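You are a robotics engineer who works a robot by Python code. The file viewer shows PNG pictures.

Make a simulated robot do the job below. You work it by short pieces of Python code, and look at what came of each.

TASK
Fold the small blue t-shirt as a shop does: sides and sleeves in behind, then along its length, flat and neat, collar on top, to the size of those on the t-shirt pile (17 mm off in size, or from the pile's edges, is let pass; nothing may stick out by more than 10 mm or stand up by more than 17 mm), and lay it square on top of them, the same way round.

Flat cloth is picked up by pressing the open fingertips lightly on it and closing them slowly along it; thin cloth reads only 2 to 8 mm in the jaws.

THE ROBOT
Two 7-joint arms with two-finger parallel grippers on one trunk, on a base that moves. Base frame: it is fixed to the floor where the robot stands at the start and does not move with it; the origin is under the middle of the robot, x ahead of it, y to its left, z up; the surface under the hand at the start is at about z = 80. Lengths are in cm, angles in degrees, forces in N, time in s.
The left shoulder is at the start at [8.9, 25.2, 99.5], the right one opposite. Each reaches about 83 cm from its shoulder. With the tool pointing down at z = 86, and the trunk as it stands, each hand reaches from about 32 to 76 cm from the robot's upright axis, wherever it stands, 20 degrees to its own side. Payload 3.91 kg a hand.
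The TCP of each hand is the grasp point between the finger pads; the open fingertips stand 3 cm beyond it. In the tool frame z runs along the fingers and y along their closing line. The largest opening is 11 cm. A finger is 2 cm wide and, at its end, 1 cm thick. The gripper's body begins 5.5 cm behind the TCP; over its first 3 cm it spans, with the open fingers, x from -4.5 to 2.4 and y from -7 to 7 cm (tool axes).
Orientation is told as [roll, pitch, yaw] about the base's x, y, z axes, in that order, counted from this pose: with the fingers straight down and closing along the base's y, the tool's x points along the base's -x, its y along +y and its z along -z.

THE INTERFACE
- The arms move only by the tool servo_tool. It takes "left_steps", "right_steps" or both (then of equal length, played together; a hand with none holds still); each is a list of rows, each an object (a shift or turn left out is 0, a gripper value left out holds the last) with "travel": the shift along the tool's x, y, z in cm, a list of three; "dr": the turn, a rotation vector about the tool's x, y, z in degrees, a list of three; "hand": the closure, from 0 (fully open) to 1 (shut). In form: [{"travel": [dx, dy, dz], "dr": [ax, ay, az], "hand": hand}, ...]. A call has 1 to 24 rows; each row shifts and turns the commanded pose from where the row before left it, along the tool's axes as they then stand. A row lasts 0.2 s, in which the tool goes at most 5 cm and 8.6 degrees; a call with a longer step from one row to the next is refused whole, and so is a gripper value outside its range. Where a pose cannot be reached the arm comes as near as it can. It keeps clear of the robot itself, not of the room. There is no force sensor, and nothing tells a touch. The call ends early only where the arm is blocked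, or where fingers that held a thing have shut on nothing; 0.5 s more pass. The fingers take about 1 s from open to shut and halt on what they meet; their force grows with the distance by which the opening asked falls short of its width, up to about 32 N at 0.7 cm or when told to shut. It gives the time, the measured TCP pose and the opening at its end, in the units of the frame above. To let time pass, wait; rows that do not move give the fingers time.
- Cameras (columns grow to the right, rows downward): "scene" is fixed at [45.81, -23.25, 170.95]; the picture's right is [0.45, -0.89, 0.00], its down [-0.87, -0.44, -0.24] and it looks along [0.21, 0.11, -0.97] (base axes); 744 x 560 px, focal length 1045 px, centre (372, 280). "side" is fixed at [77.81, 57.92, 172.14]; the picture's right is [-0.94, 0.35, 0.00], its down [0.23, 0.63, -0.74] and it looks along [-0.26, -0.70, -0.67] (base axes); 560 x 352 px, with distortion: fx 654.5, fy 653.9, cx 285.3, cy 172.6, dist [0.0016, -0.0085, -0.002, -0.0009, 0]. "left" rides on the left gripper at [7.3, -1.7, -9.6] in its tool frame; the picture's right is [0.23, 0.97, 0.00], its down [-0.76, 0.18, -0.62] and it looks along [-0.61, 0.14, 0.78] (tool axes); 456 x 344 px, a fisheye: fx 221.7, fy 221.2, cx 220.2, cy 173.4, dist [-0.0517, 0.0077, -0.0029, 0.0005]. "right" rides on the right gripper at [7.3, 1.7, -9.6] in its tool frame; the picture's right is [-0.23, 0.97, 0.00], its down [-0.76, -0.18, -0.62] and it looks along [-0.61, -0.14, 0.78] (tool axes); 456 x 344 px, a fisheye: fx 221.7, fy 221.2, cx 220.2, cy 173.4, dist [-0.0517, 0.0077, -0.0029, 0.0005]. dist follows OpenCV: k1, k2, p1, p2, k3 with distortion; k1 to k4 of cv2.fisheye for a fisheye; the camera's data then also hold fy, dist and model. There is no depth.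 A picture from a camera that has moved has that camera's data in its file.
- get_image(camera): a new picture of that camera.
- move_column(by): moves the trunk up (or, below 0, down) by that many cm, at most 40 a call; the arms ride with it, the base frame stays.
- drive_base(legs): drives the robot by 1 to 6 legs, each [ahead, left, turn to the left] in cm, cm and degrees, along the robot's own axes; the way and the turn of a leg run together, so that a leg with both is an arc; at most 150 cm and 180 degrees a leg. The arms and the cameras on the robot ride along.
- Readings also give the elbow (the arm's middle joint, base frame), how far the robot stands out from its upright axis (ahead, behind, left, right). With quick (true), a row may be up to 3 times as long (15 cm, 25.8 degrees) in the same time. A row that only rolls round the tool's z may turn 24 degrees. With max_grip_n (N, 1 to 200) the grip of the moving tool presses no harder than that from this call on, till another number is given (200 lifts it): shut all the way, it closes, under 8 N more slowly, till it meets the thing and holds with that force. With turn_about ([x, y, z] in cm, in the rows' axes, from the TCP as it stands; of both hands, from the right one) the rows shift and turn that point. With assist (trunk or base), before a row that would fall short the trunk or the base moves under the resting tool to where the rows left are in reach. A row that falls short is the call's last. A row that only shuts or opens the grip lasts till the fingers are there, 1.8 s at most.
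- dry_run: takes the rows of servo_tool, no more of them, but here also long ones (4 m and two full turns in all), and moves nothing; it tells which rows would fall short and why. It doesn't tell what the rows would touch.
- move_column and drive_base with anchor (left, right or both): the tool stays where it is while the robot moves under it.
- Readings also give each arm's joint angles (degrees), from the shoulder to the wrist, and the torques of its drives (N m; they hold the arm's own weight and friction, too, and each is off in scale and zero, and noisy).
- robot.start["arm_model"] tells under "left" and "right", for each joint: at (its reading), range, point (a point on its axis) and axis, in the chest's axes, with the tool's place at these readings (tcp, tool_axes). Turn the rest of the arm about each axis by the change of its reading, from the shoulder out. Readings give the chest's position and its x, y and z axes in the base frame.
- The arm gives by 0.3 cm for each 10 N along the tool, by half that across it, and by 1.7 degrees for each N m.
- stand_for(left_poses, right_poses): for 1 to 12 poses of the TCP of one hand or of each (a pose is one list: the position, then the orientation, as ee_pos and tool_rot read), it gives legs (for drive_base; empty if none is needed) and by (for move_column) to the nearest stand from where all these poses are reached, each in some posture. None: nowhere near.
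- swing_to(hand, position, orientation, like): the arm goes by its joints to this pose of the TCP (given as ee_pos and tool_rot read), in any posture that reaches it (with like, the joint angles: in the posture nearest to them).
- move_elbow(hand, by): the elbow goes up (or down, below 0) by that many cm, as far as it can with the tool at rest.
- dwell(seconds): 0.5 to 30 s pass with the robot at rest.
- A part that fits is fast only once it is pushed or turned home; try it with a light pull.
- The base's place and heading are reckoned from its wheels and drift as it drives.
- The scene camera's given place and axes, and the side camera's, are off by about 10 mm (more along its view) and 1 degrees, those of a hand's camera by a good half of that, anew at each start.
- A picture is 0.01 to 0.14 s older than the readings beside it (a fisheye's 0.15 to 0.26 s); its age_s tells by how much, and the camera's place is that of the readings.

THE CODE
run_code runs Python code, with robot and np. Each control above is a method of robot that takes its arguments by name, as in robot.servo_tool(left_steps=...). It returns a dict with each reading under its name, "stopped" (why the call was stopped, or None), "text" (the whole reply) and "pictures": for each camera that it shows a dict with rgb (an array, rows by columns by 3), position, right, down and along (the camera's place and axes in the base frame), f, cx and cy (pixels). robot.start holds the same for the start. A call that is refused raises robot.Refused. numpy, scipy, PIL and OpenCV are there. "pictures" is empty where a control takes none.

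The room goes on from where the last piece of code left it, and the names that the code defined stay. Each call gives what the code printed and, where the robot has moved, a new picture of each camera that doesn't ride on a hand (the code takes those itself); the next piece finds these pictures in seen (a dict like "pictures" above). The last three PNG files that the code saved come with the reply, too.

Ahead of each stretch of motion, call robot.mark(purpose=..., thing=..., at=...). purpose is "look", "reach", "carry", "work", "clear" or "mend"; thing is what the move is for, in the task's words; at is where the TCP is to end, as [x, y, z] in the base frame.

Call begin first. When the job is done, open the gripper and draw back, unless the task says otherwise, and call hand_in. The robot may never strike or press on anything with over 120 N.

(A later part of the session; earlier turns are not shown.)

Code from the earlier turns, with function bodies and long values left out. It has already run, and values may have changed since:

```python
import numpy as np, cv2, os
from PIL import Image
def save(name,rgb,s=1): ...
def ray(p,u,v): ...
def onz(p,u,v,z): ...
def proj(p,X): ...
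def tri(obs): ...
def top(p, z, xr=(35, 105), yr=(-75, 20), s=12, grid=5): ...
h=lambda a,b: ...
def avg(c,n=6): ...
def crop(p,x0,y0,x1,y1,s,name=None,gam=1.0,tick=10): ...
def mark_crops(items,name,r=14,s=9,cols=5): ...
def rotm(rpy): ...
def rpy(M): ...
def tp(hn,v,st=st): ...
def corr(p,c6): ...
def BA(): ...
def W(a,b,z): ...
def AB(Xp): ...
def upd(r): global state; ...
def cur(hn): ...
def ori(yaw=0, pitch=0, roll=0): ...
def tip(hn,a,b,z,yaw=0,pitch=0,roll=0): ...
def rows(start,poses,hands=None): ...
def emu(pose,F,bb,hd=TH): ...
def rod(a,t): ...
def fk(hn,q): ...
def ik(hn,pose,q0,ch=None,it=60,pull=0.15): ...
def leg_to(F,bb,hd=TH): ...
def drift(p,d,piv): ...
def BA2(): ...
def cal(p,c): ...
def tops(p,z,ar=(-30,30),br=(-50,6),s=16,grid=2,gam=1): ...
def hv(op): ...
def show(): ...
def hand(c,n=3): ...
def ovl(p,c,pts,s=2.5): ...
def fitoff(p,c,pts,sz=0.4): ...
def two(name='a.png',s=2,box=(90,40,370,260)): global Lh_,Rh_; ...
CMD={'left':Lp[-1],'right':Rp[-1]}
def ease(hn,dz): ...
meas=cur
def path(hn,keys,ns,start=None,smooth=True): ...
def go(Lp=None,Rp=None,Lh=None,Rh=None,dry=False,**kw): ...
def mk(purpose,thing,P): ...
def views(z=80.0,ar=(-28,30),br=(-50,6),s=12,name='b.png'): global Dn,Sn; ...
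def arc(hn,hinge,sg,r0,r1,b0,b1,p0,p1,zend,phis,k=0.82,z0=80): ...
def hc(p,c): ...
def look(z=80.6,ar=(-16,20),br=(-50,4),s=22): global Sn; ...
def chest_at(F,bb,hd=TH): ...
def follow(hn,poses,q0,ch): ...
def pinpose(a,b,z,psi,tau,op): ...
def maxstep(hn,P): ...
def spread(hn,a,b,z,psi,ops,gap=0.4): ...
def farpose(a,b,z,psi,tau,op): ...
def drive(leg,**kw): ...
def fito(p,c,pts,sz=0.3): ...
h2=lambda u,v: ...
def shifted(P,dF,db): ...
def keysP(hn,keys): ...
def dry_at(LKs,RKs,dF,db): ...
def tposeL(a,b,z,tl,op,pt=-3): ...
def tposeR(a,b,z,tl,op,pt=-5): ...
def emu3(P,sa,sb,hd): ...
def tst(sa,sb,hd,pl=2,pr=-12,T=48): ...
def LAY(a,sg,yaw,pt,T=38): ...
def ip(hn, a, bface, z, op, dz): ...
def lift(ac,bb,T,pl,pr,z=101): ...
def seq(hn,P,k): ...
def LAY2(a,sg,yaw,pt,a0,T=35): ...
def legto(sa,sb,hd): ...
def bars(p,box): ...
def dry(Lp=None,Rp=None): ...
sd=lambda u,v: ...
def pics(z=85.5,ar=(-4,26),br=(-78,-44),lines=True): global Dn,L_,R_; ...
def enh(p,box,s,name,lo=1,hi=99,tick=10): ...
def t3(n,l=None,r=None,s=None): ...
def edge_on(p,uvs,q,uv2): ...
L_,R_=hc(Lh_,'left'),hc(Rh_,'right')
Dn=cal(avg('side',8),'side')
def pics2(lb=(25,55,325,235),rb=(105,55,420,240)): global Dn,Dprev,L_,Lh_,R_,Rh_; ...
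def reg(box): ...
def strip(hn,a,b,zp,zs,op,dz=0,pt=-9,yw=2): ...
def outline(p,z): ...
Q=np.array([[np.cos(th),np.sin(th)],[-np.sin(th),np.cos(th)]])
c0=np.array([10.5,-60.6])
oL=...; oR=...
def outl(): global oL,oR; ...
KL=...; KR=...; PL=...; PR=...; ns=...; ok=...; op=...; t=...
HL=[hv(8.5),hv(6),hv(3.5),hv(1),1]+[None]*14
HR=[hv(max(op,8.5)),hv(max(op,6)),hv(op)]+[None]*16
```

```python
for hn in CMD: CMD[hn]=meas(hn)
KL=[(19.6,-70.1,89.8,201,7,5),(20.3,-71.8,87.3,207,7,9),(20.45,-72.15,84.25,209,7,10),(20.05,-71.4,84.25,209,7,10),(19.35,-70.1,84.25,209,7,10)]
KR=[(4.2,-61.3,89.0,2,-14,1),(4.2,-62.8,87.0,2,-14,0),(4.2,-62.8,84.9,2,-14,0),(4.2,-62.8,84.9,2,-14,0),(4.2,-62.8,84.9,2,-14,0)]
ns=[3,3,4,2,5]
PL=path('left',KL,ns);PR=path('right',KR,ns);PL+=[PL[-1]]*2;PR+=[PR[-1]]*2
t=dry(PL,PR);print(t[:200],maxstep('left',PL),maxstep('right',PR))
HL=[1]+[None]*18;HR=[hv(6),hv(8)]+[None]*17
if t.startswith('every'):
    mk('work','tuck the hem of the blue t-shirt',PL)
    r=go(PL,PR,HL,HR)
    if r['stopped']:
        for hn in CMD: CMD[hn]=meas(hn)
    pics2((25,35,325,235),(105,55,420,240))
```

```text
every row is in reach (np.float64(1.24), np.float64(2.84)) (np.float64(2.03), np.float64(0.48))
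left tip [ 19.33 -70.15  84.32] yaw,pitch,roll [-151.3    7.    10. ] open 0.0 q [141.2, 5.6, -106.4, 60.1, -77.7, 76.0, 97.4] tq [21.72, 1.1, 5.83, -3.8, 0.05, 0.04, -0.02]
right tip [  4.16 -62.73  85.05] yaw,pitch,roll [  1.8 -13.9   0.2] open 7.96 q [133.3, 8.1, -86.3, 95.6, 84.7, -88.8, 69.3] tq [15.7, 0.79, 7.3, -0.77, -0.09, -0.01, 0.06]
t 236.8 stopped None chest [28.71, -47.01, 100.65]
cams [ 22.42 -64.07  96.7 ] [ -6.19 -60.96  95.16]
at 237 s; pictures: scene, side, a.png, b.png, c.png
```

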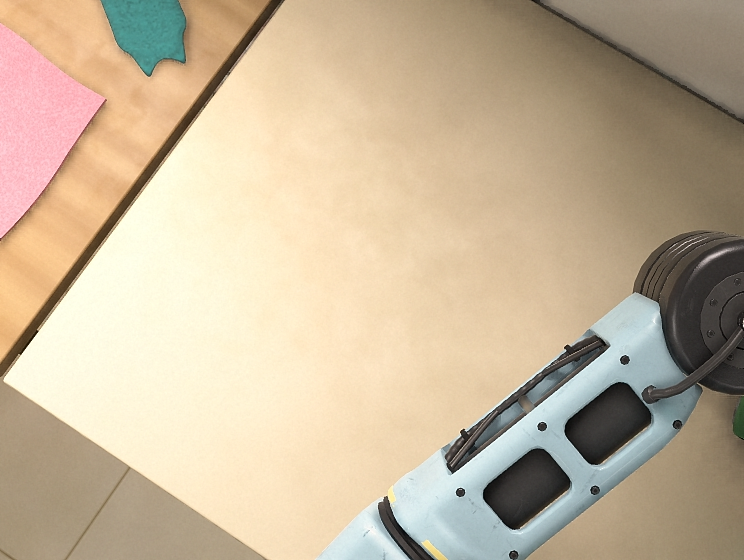

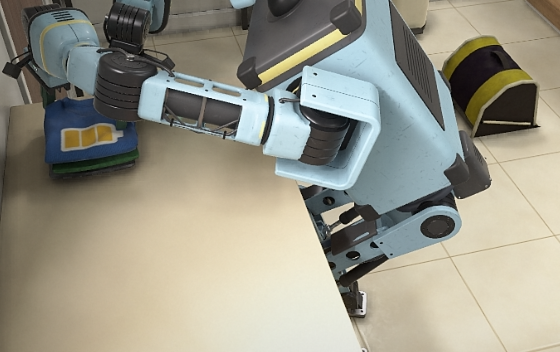

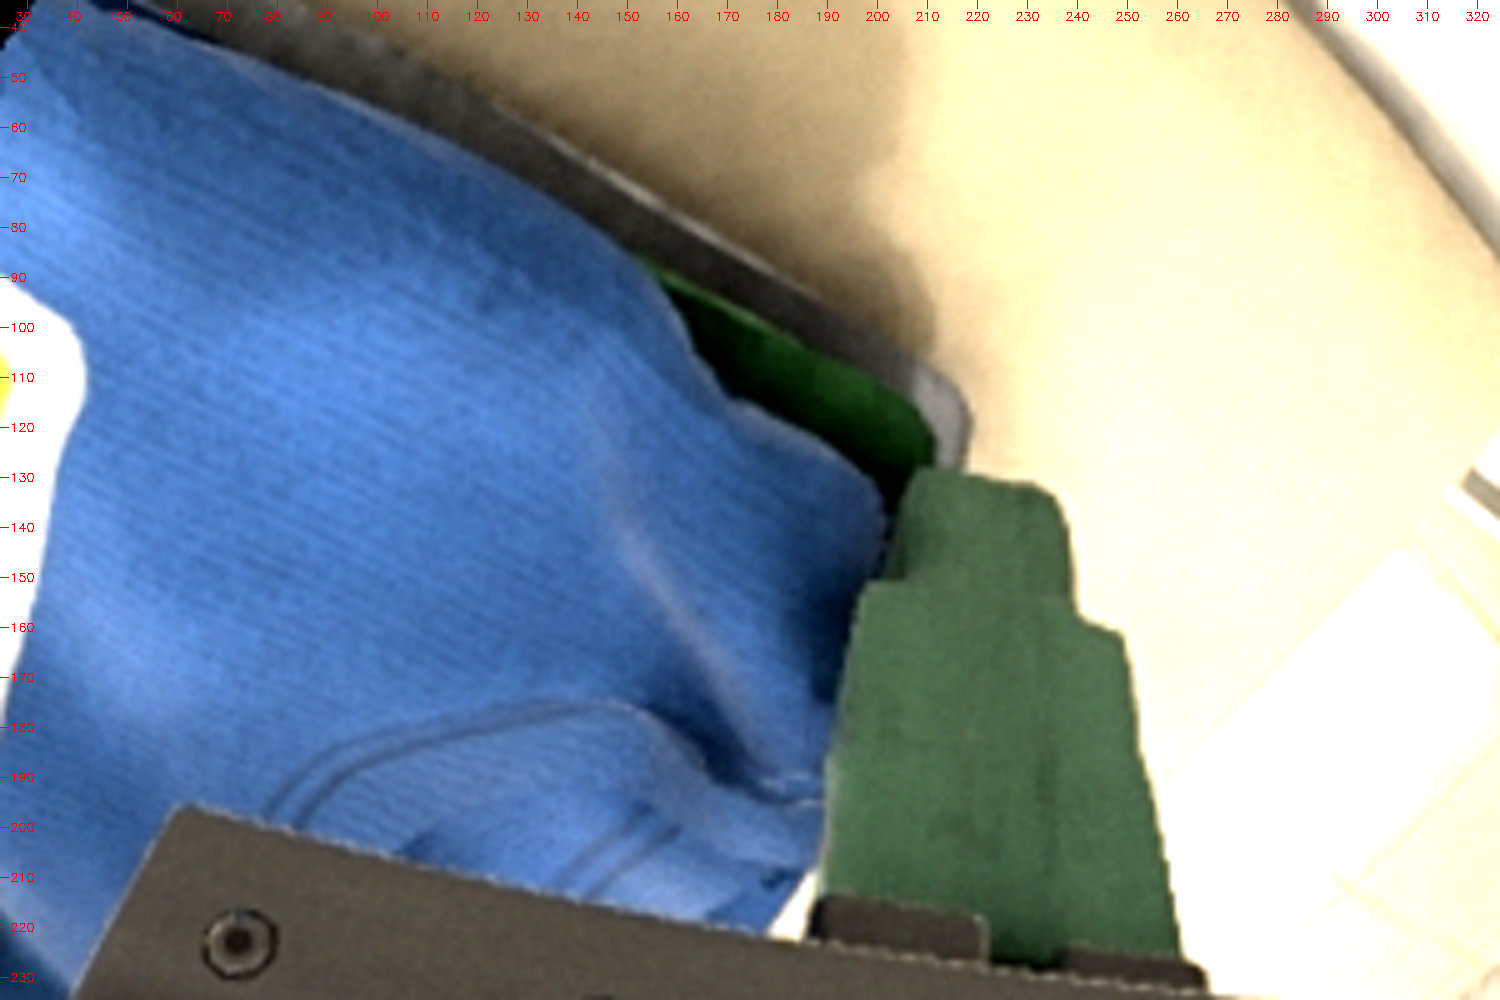

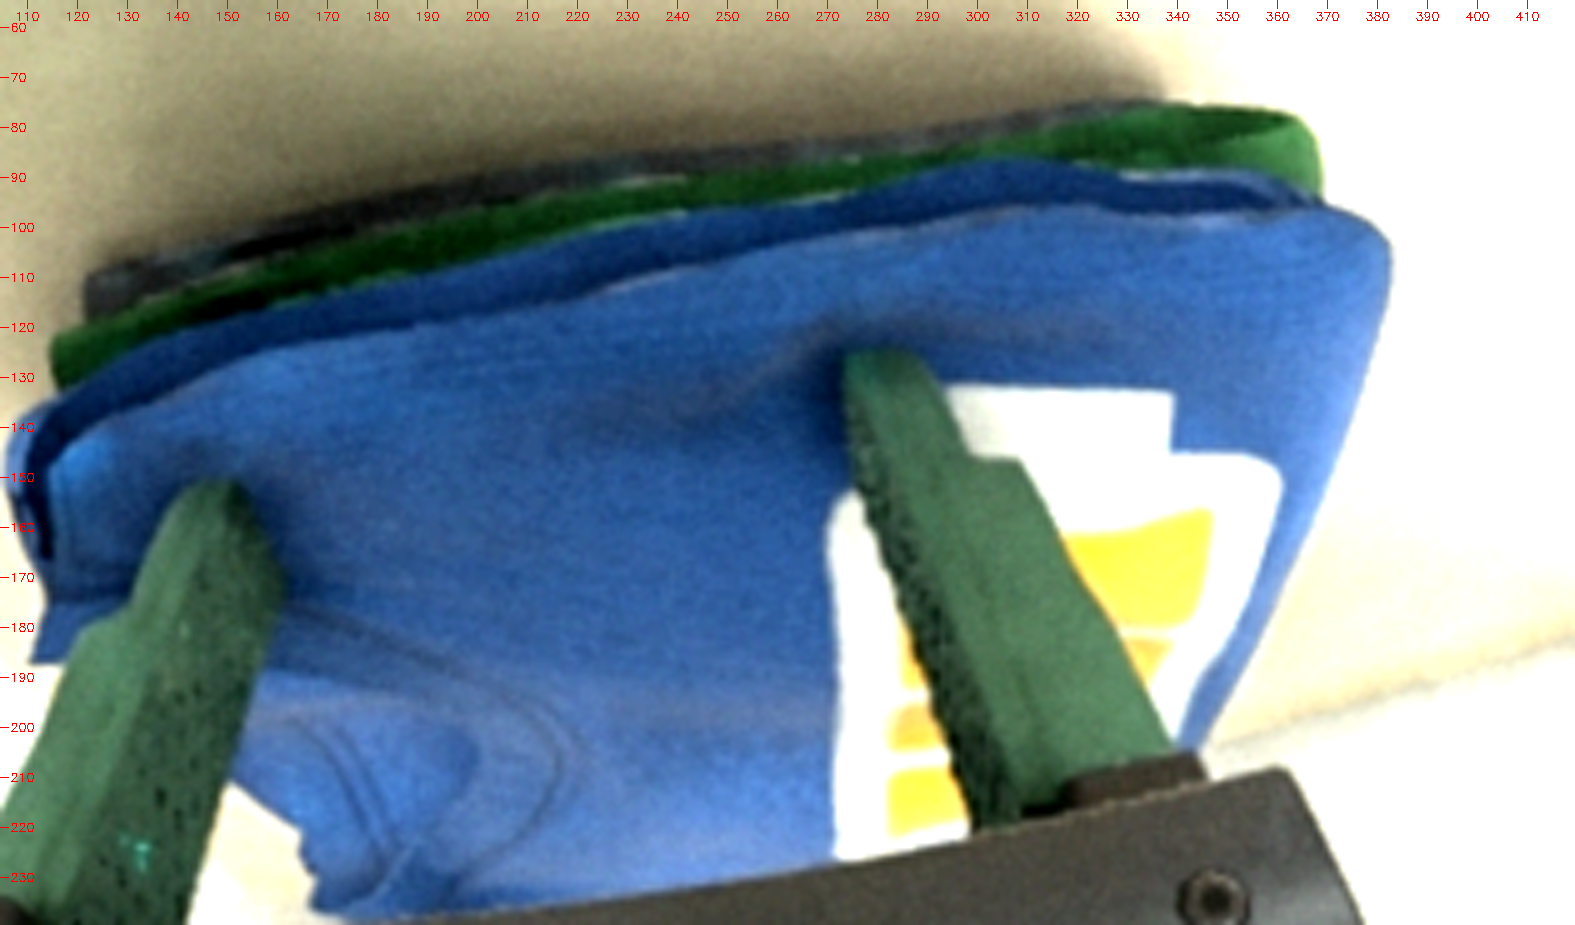

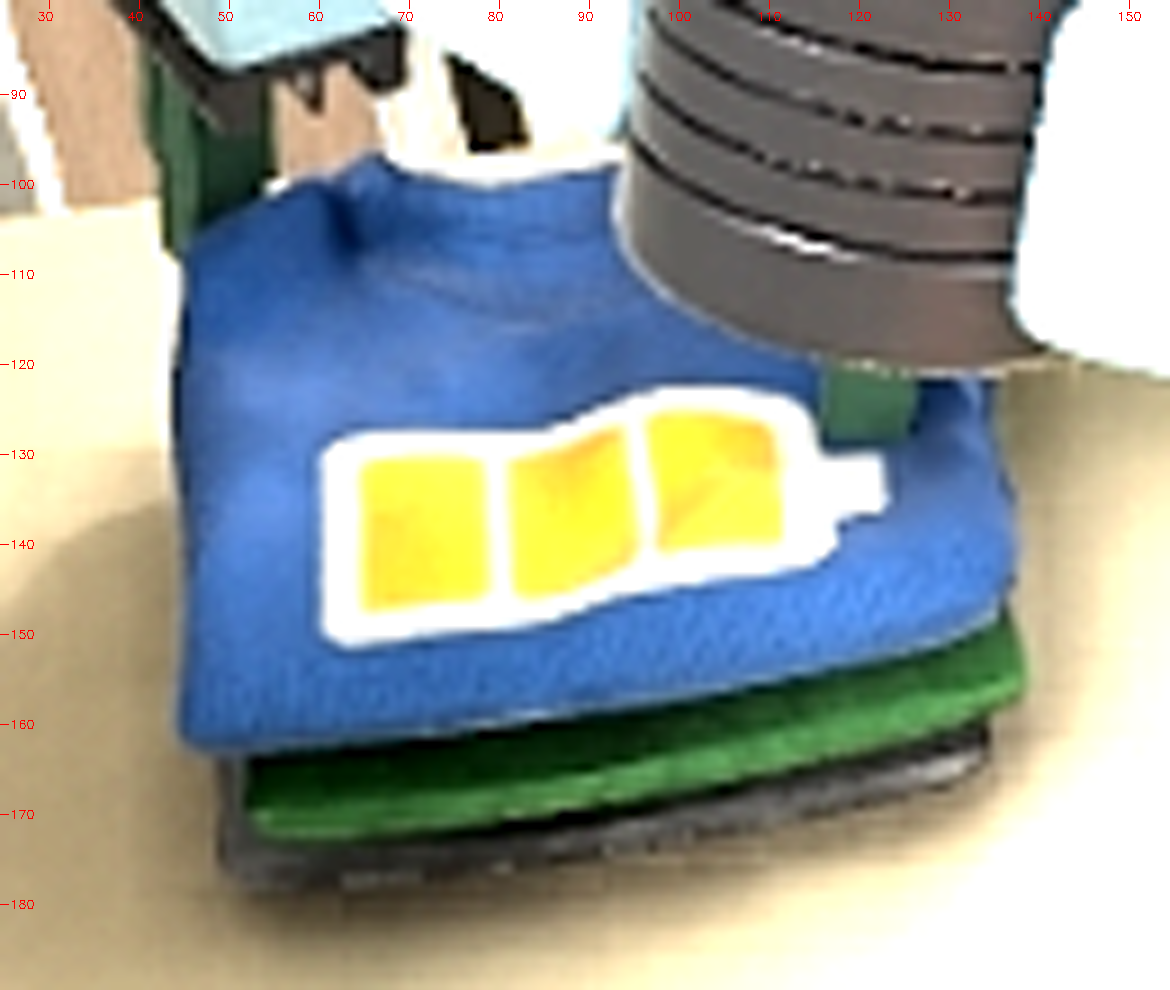

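```python
KL=[(19.9,-71.1,84.6,209,7,10),(19.8,-70.8,88.4,205,7,9),(16.3,-60.5,96,181,2,-8)]
KR=[(4.2,-62.8,85.0,2,-14,0),(4.2,-62.8,88.4,2,-14,1),(3.0,-60.5,96,1,-9,8)]
ns=[2,2,6]
PL=path('left',KL,ns);PR=path('right',KR,ns)
HL=[None]*4+[hv(3),hv(6),hv(9),0,0,0];HR=[None]*4+[hv(9.5),0,0,0,0,0]
t=dry(PL,PR);print(t,maxstep('left',PL),maxstep('right',PR))
if t.startswith('every'):
    mk('clear','blue t-shirt',PL)
    r=go(PL,PR,HL,HR)
    if r['stopped']:
        for hn in CMD: CMD[hn]=meas(hn)
    pics2((95,20,355,225),(80,10,350,215));outl()
```

```text
every row is in reach (np.float64(2.81), np.float64(6.79)) (np.float64(2.05), np.float64(2.09))
left tip [ 16.31 -60.49  95.99] yaw,pitch,roll [180.7   1.9  -7.9] open 10.95 q [151.0, 10.6, -101.8, 59.2, -70.7, 103.0, 64.0] tq [20.59, 1.66, 4.65, -3.9, 0.12, 0.17, 0.03]
right tip [  2.98 -60.51  95.99] yaw,pitch,roll [ 1.  -8.8  7.8] open 10.99 q [139.8, 5.6, -75.4, 86.3, 98.3, -95.7, 65.2] tq [16.67, 0.84, 7.77, -1.08, -0.04, 0.2, 0.11]
t 239.3 stopped None chest [28.73, -47.02, 100.65]
cams [ 22.96 -60.27 108.49] [ -6.4  -60.17 107.16]
9 far 9.17 near -8.81
6 far 9.11 near -9.24
3 far 9.01 near -9.32
0 far 9.17 near -9.35
-3 far 9.24 near -9.15
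-6 far 8.77 near -9.6
-8 far 8.7 near -9.26
8 fold 9.9 collar end -9.41
5 fold 10.25 collar end -10.34
2 fold 10.42 collar end -10.51
-2 fold 10.69 collar end -11.06
-5 fold 10.77 collar end -11.48
-8 fold 10.62 collar end -9.95
at 239 s; pictures: scene, side, a.png, b.png, c.png
```

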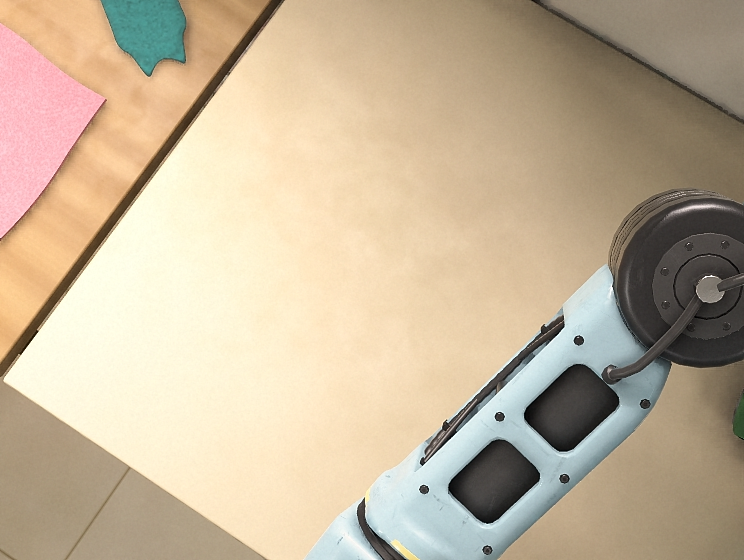

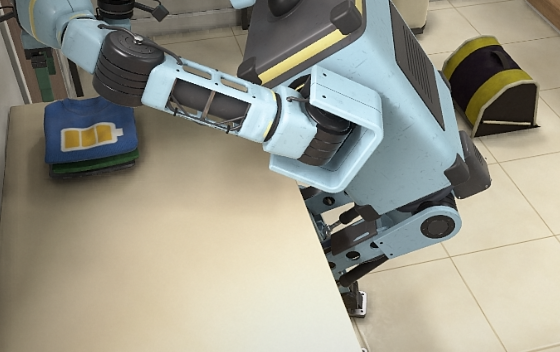

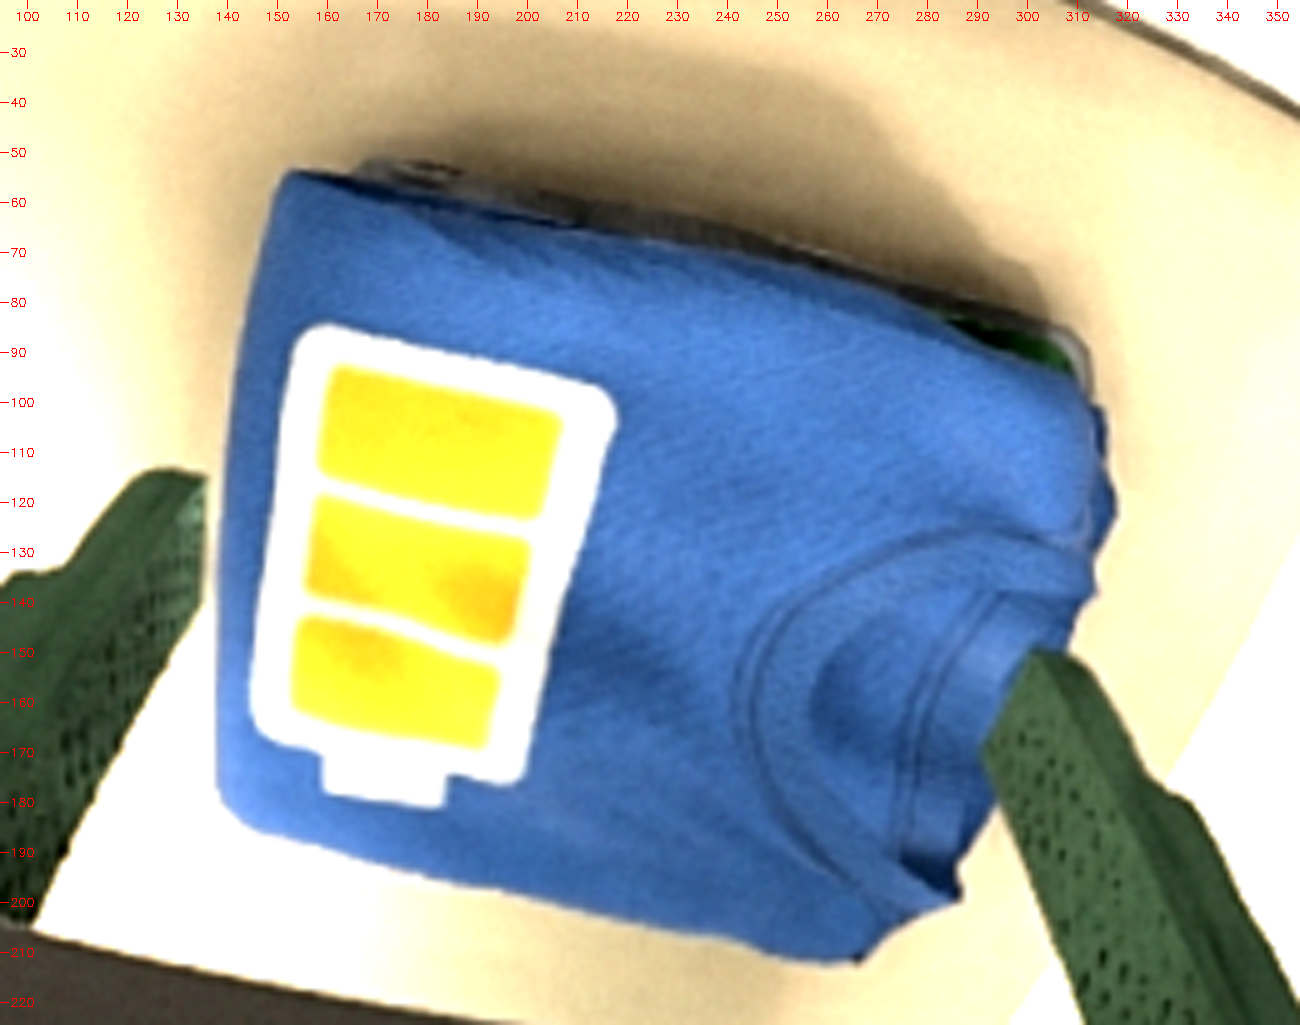

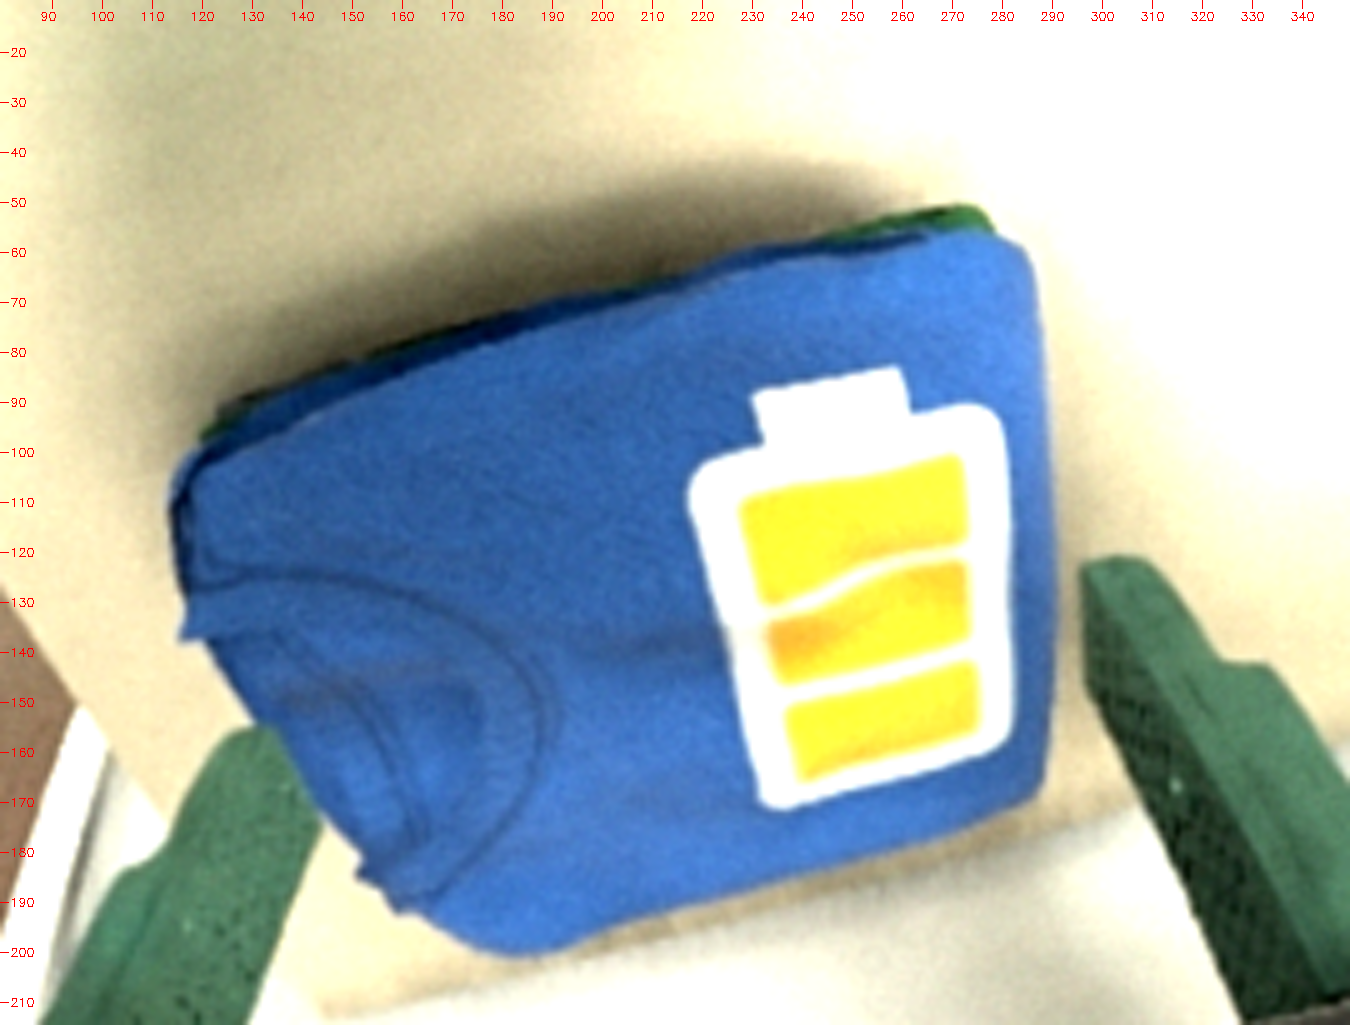

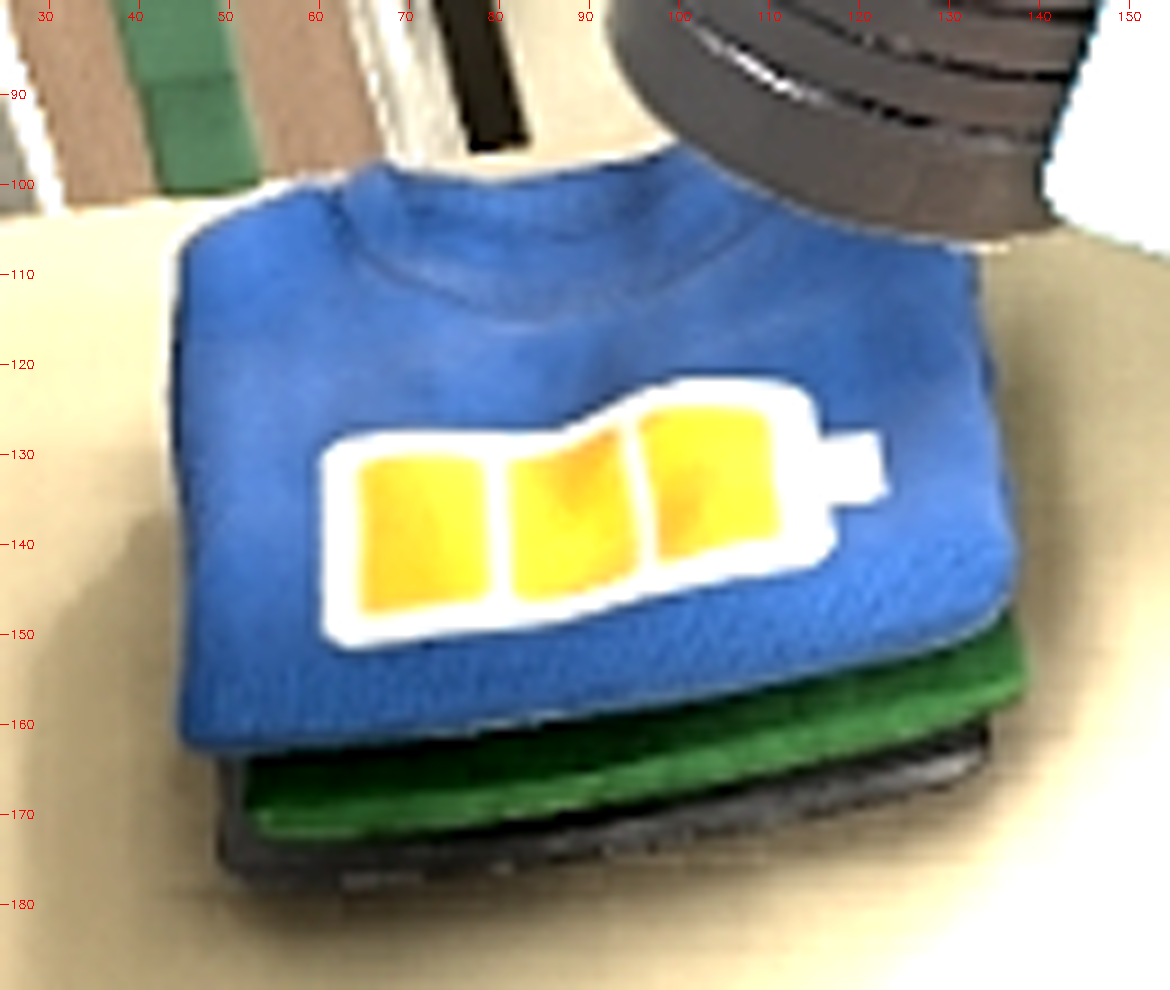

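```python
t3('far sh corner',(309,96),(182,200),(45,106));t3('far neck/sh',(311.5,130),(163,190),(60.5,100));t3('far tip',(314,138.5),(151,185),(67,97.5));t3('near tip',(287,199.5),(115,137.5));t3('near neck/sh',(276,204),(117,128))
t3('knob f/n',(159,178),(259,82.5),(123,134));t3('near f/n',(152.5,161),(272,100.5),(111,139));t3('near c/f',(194.5,153),(232,131),(95.5,125.5));t3('near c/n',(191.5,169),(227.5,108.5),(109.5,125));t3('far f/f',(161.5,92.5),(275,155),(65,148));t3('far c/f',(207,102.5),(239,166),(64.5,130.5));t3('mid c/f',(200.5,127.5),(235.5,147),(81.5,131))
for z in(84.6,85.2):print(z,'hem far',AB(onz(L_,315,101,z)),AB(onz(L_,318,121,z)),'hem near',AB(onz(R_,113,110,z)),'near sh',AB(onz(R_,119,104,z+.4)))
print('green near sh',AB(onz(R_,119.5,96,82.2)),'green far sh',AB(onz(L_,306,88,82.4)),'green near fold',AB(onz(R_,275,51,82.6)))
Image.fromarray(np.hstack([tops(L_,85.3,(-4,26),(-78,-44),24,gam=.7),tops(R_,85.3,(-4,26),(-78,-44),24,gam=.7)])).save('a.png')
```

```text
far sh corner [ 19.49 -67.85  86.17] [0.24, 0.31, 0.21] ('| LR', array([ 19.64, -67.86,  85.93]))
far neck/sh [ 16.18 -69.65  86.14] [0.24, 0.23, 0.01] ('| LR', array([ 16.18, -69.65,  86.15]))
far tip [ 15.01 -70.92  85.61] [0.1, 0.05, 0.13] ('| LR', array([ 15.1 , -70.93,  85.55]))
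near tip [  5.59 -71.68  85.79] [0.05, 0.05] 
near neck/sh [  4.38 -70.63  85.92] [0.16, 0.16] 
knob f/n [  3.67 -54.24  86.3 ] [0.13, 0.18, 0.16] ('| LR', array([  3.55, -54.22,  86.23]))
near f/n [  6.15 -53.05  86.39] [0.05, 0.14, 0.14] ('| LR', array([  6.05, -53.01,  86.3 ]))
near c/f [  9.03 -58.17  86.44] [0.05, 0.11, 0.12] ('| LR', array([  8.96, -58.14,  86.34]))
near c/n [  6.24 -58.19  85.97] [0.05, 0.17, 0.17] ('| LR', array([  6.16, -58.14,  85.78]))
far f/f [ 15.21 -52.85  85.93] [0.02, 0.19, 0.2] ('| LR', array([ 15.13, -52.78,  85.76]))
far c/f [ 15.32 -58.15  86.21] [0.1, 0.18, 0.18] ('| LR', array([ 15.32, -58.08,  85.96]))
mid c/f [ 12.09 -58.05  85.71] [0.03, 0.03, 0.03] ('| LR', array([ 12.08, -58.04,  85.67]))
84.6 hem far [ 19.17 -69.48  84.6 ] [ 17.05 -70.86  84.6 ] hem near [  2.61 -70.83  84.6 ] near sh [  2.03 -69.64  85.  ]
85.2 hem far [ 19.27 -69.25  85.2 ] [ 17.2  -70.59  85.2 ] hem near [  2.37 -70.55  85.2 ] near sh [  1.8  -69.38  85.6 ]
green near sh [  2.08 -70.31  82.2 ] green far sh [ 19.92 -68.59  82.4 ] green near fold [  1.31 -50.85  82.6 ]
at 239 s; pictures: a.png
```

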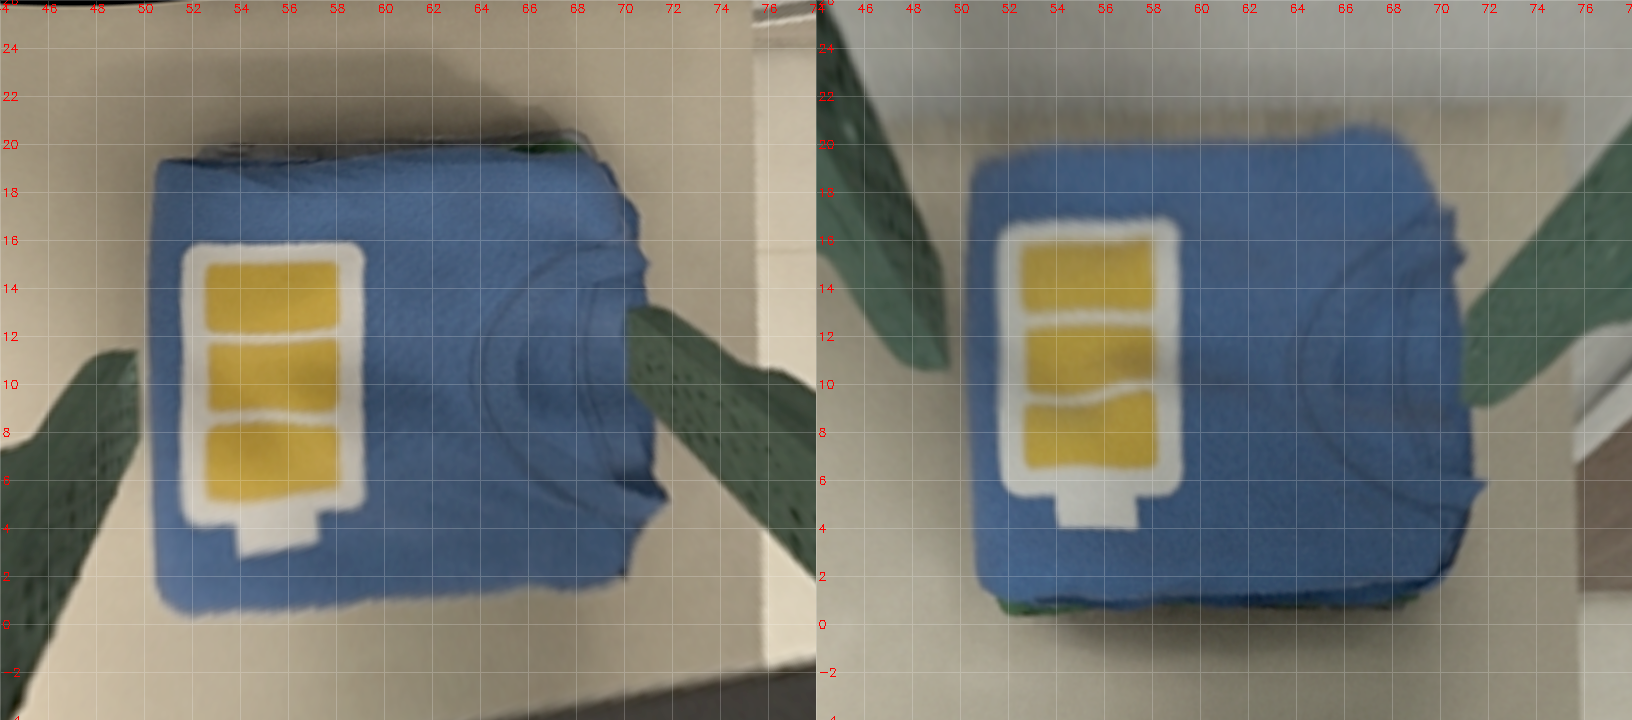

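```python
ok=False
for KL,KR in(([(12,-55,104,181,2,-4)],[(-8,-66,104,1,-12,8)]),([(14,-56,103,181,2,-4)],[(-4,-66,103,1,-12,8)]),([(16,-60,104,181,2,-8)],[(0,-63,104,1,-12,8)])):
    PL=path('left',KL,[6]);PR=path('right',KR,[6]);t=dry(PL,PR);print(t[:200])
    if t.startswith('every'): ok=True;break
if ok:
    mk('clear','blue t-shirt',PL)
    go(PL,PR)
    Dprev=Dn;two('a.png',s=2,box=(0,0,456,300));Dn=cal(avg('side',4),'side');crop(Dn,0,60,200,210,5,'b.png',0.8,0)
    print('shirt shift',reg((58,120,120,152)))
```

```text
every row is in reach
left tip [ 12.02 -54.99 104.02] yaw,pitch,roll [180.9   2.   -4. ] open 10.95 q [160.6, 22.0, -98.5, 72.7, -64.1, 107.0, 68.5] tq [17.82, -0.5, 6.07, -4.28, 0.12, 0.17, -0.06]
right tip [ -8.04 -66.   104.  ] yaw,pitch,roll [  0.9 -12.    7.9] open 10.99 q [147.7, 19.2, -65.5, 107.1, 110.3, -101.8, 77.3] tq [13.34, 0.36, 6.39, -3.28, -0.07, 0.08, 0.01]
t 241.0 stopped None chest [28.75, -47.01, 100.56]
shirt shift (array([0., 0.]), 0.99)
at 241 s; pictures: scene, side, a.png, b.png
```

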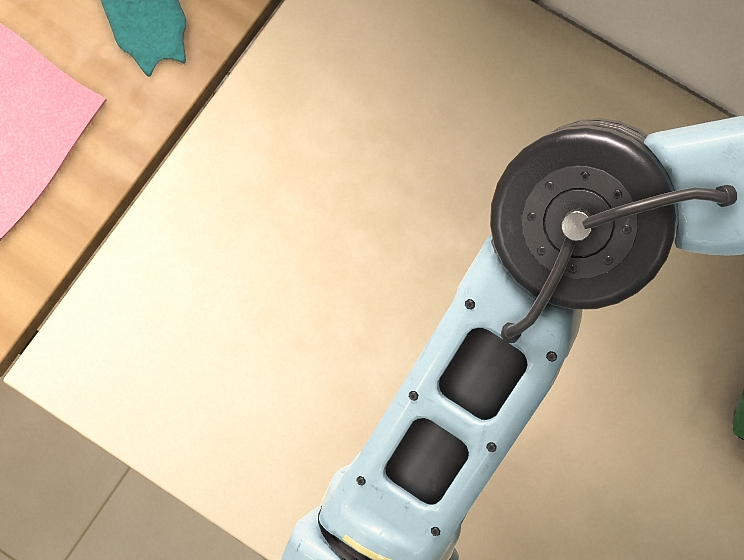

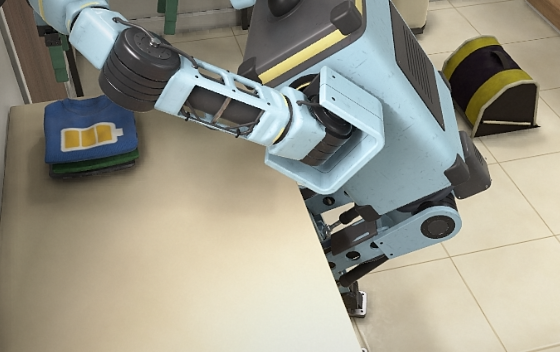

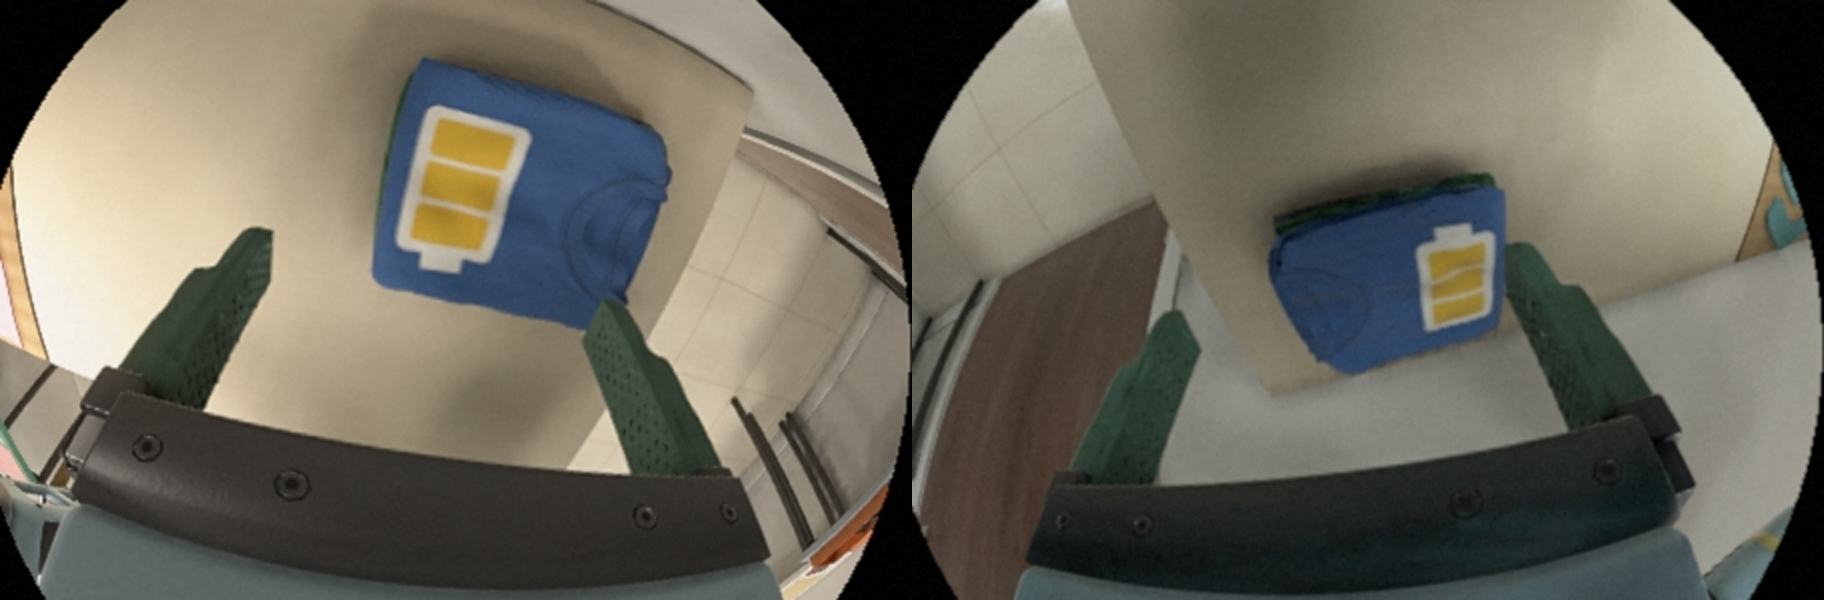

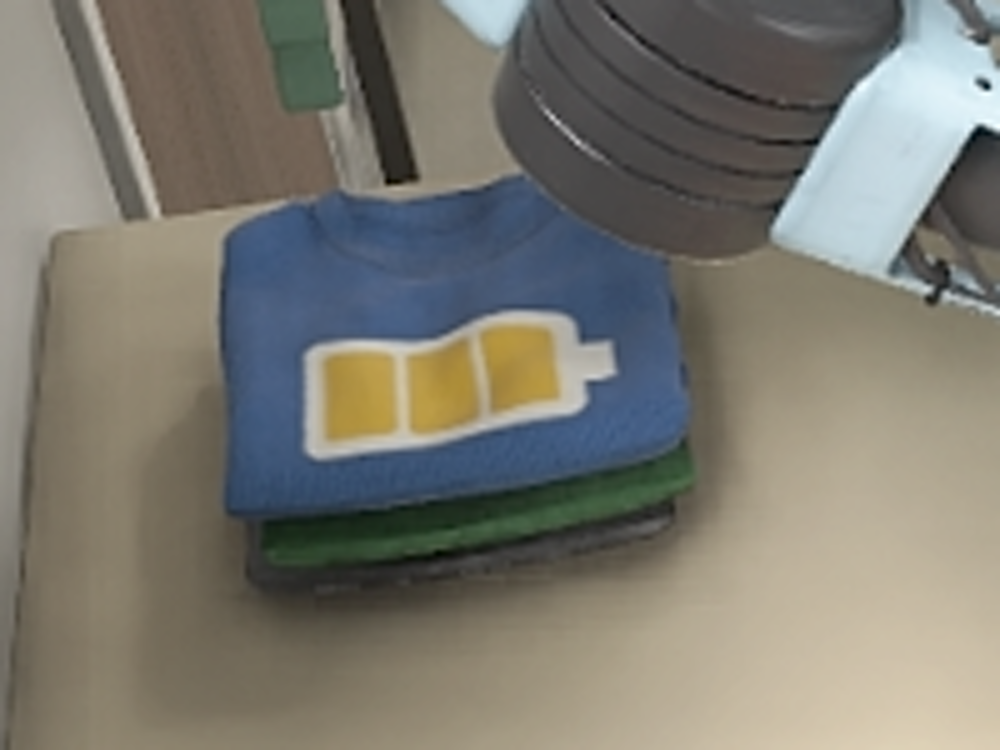

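Request:
hand_in()

```text
Handed in.
```

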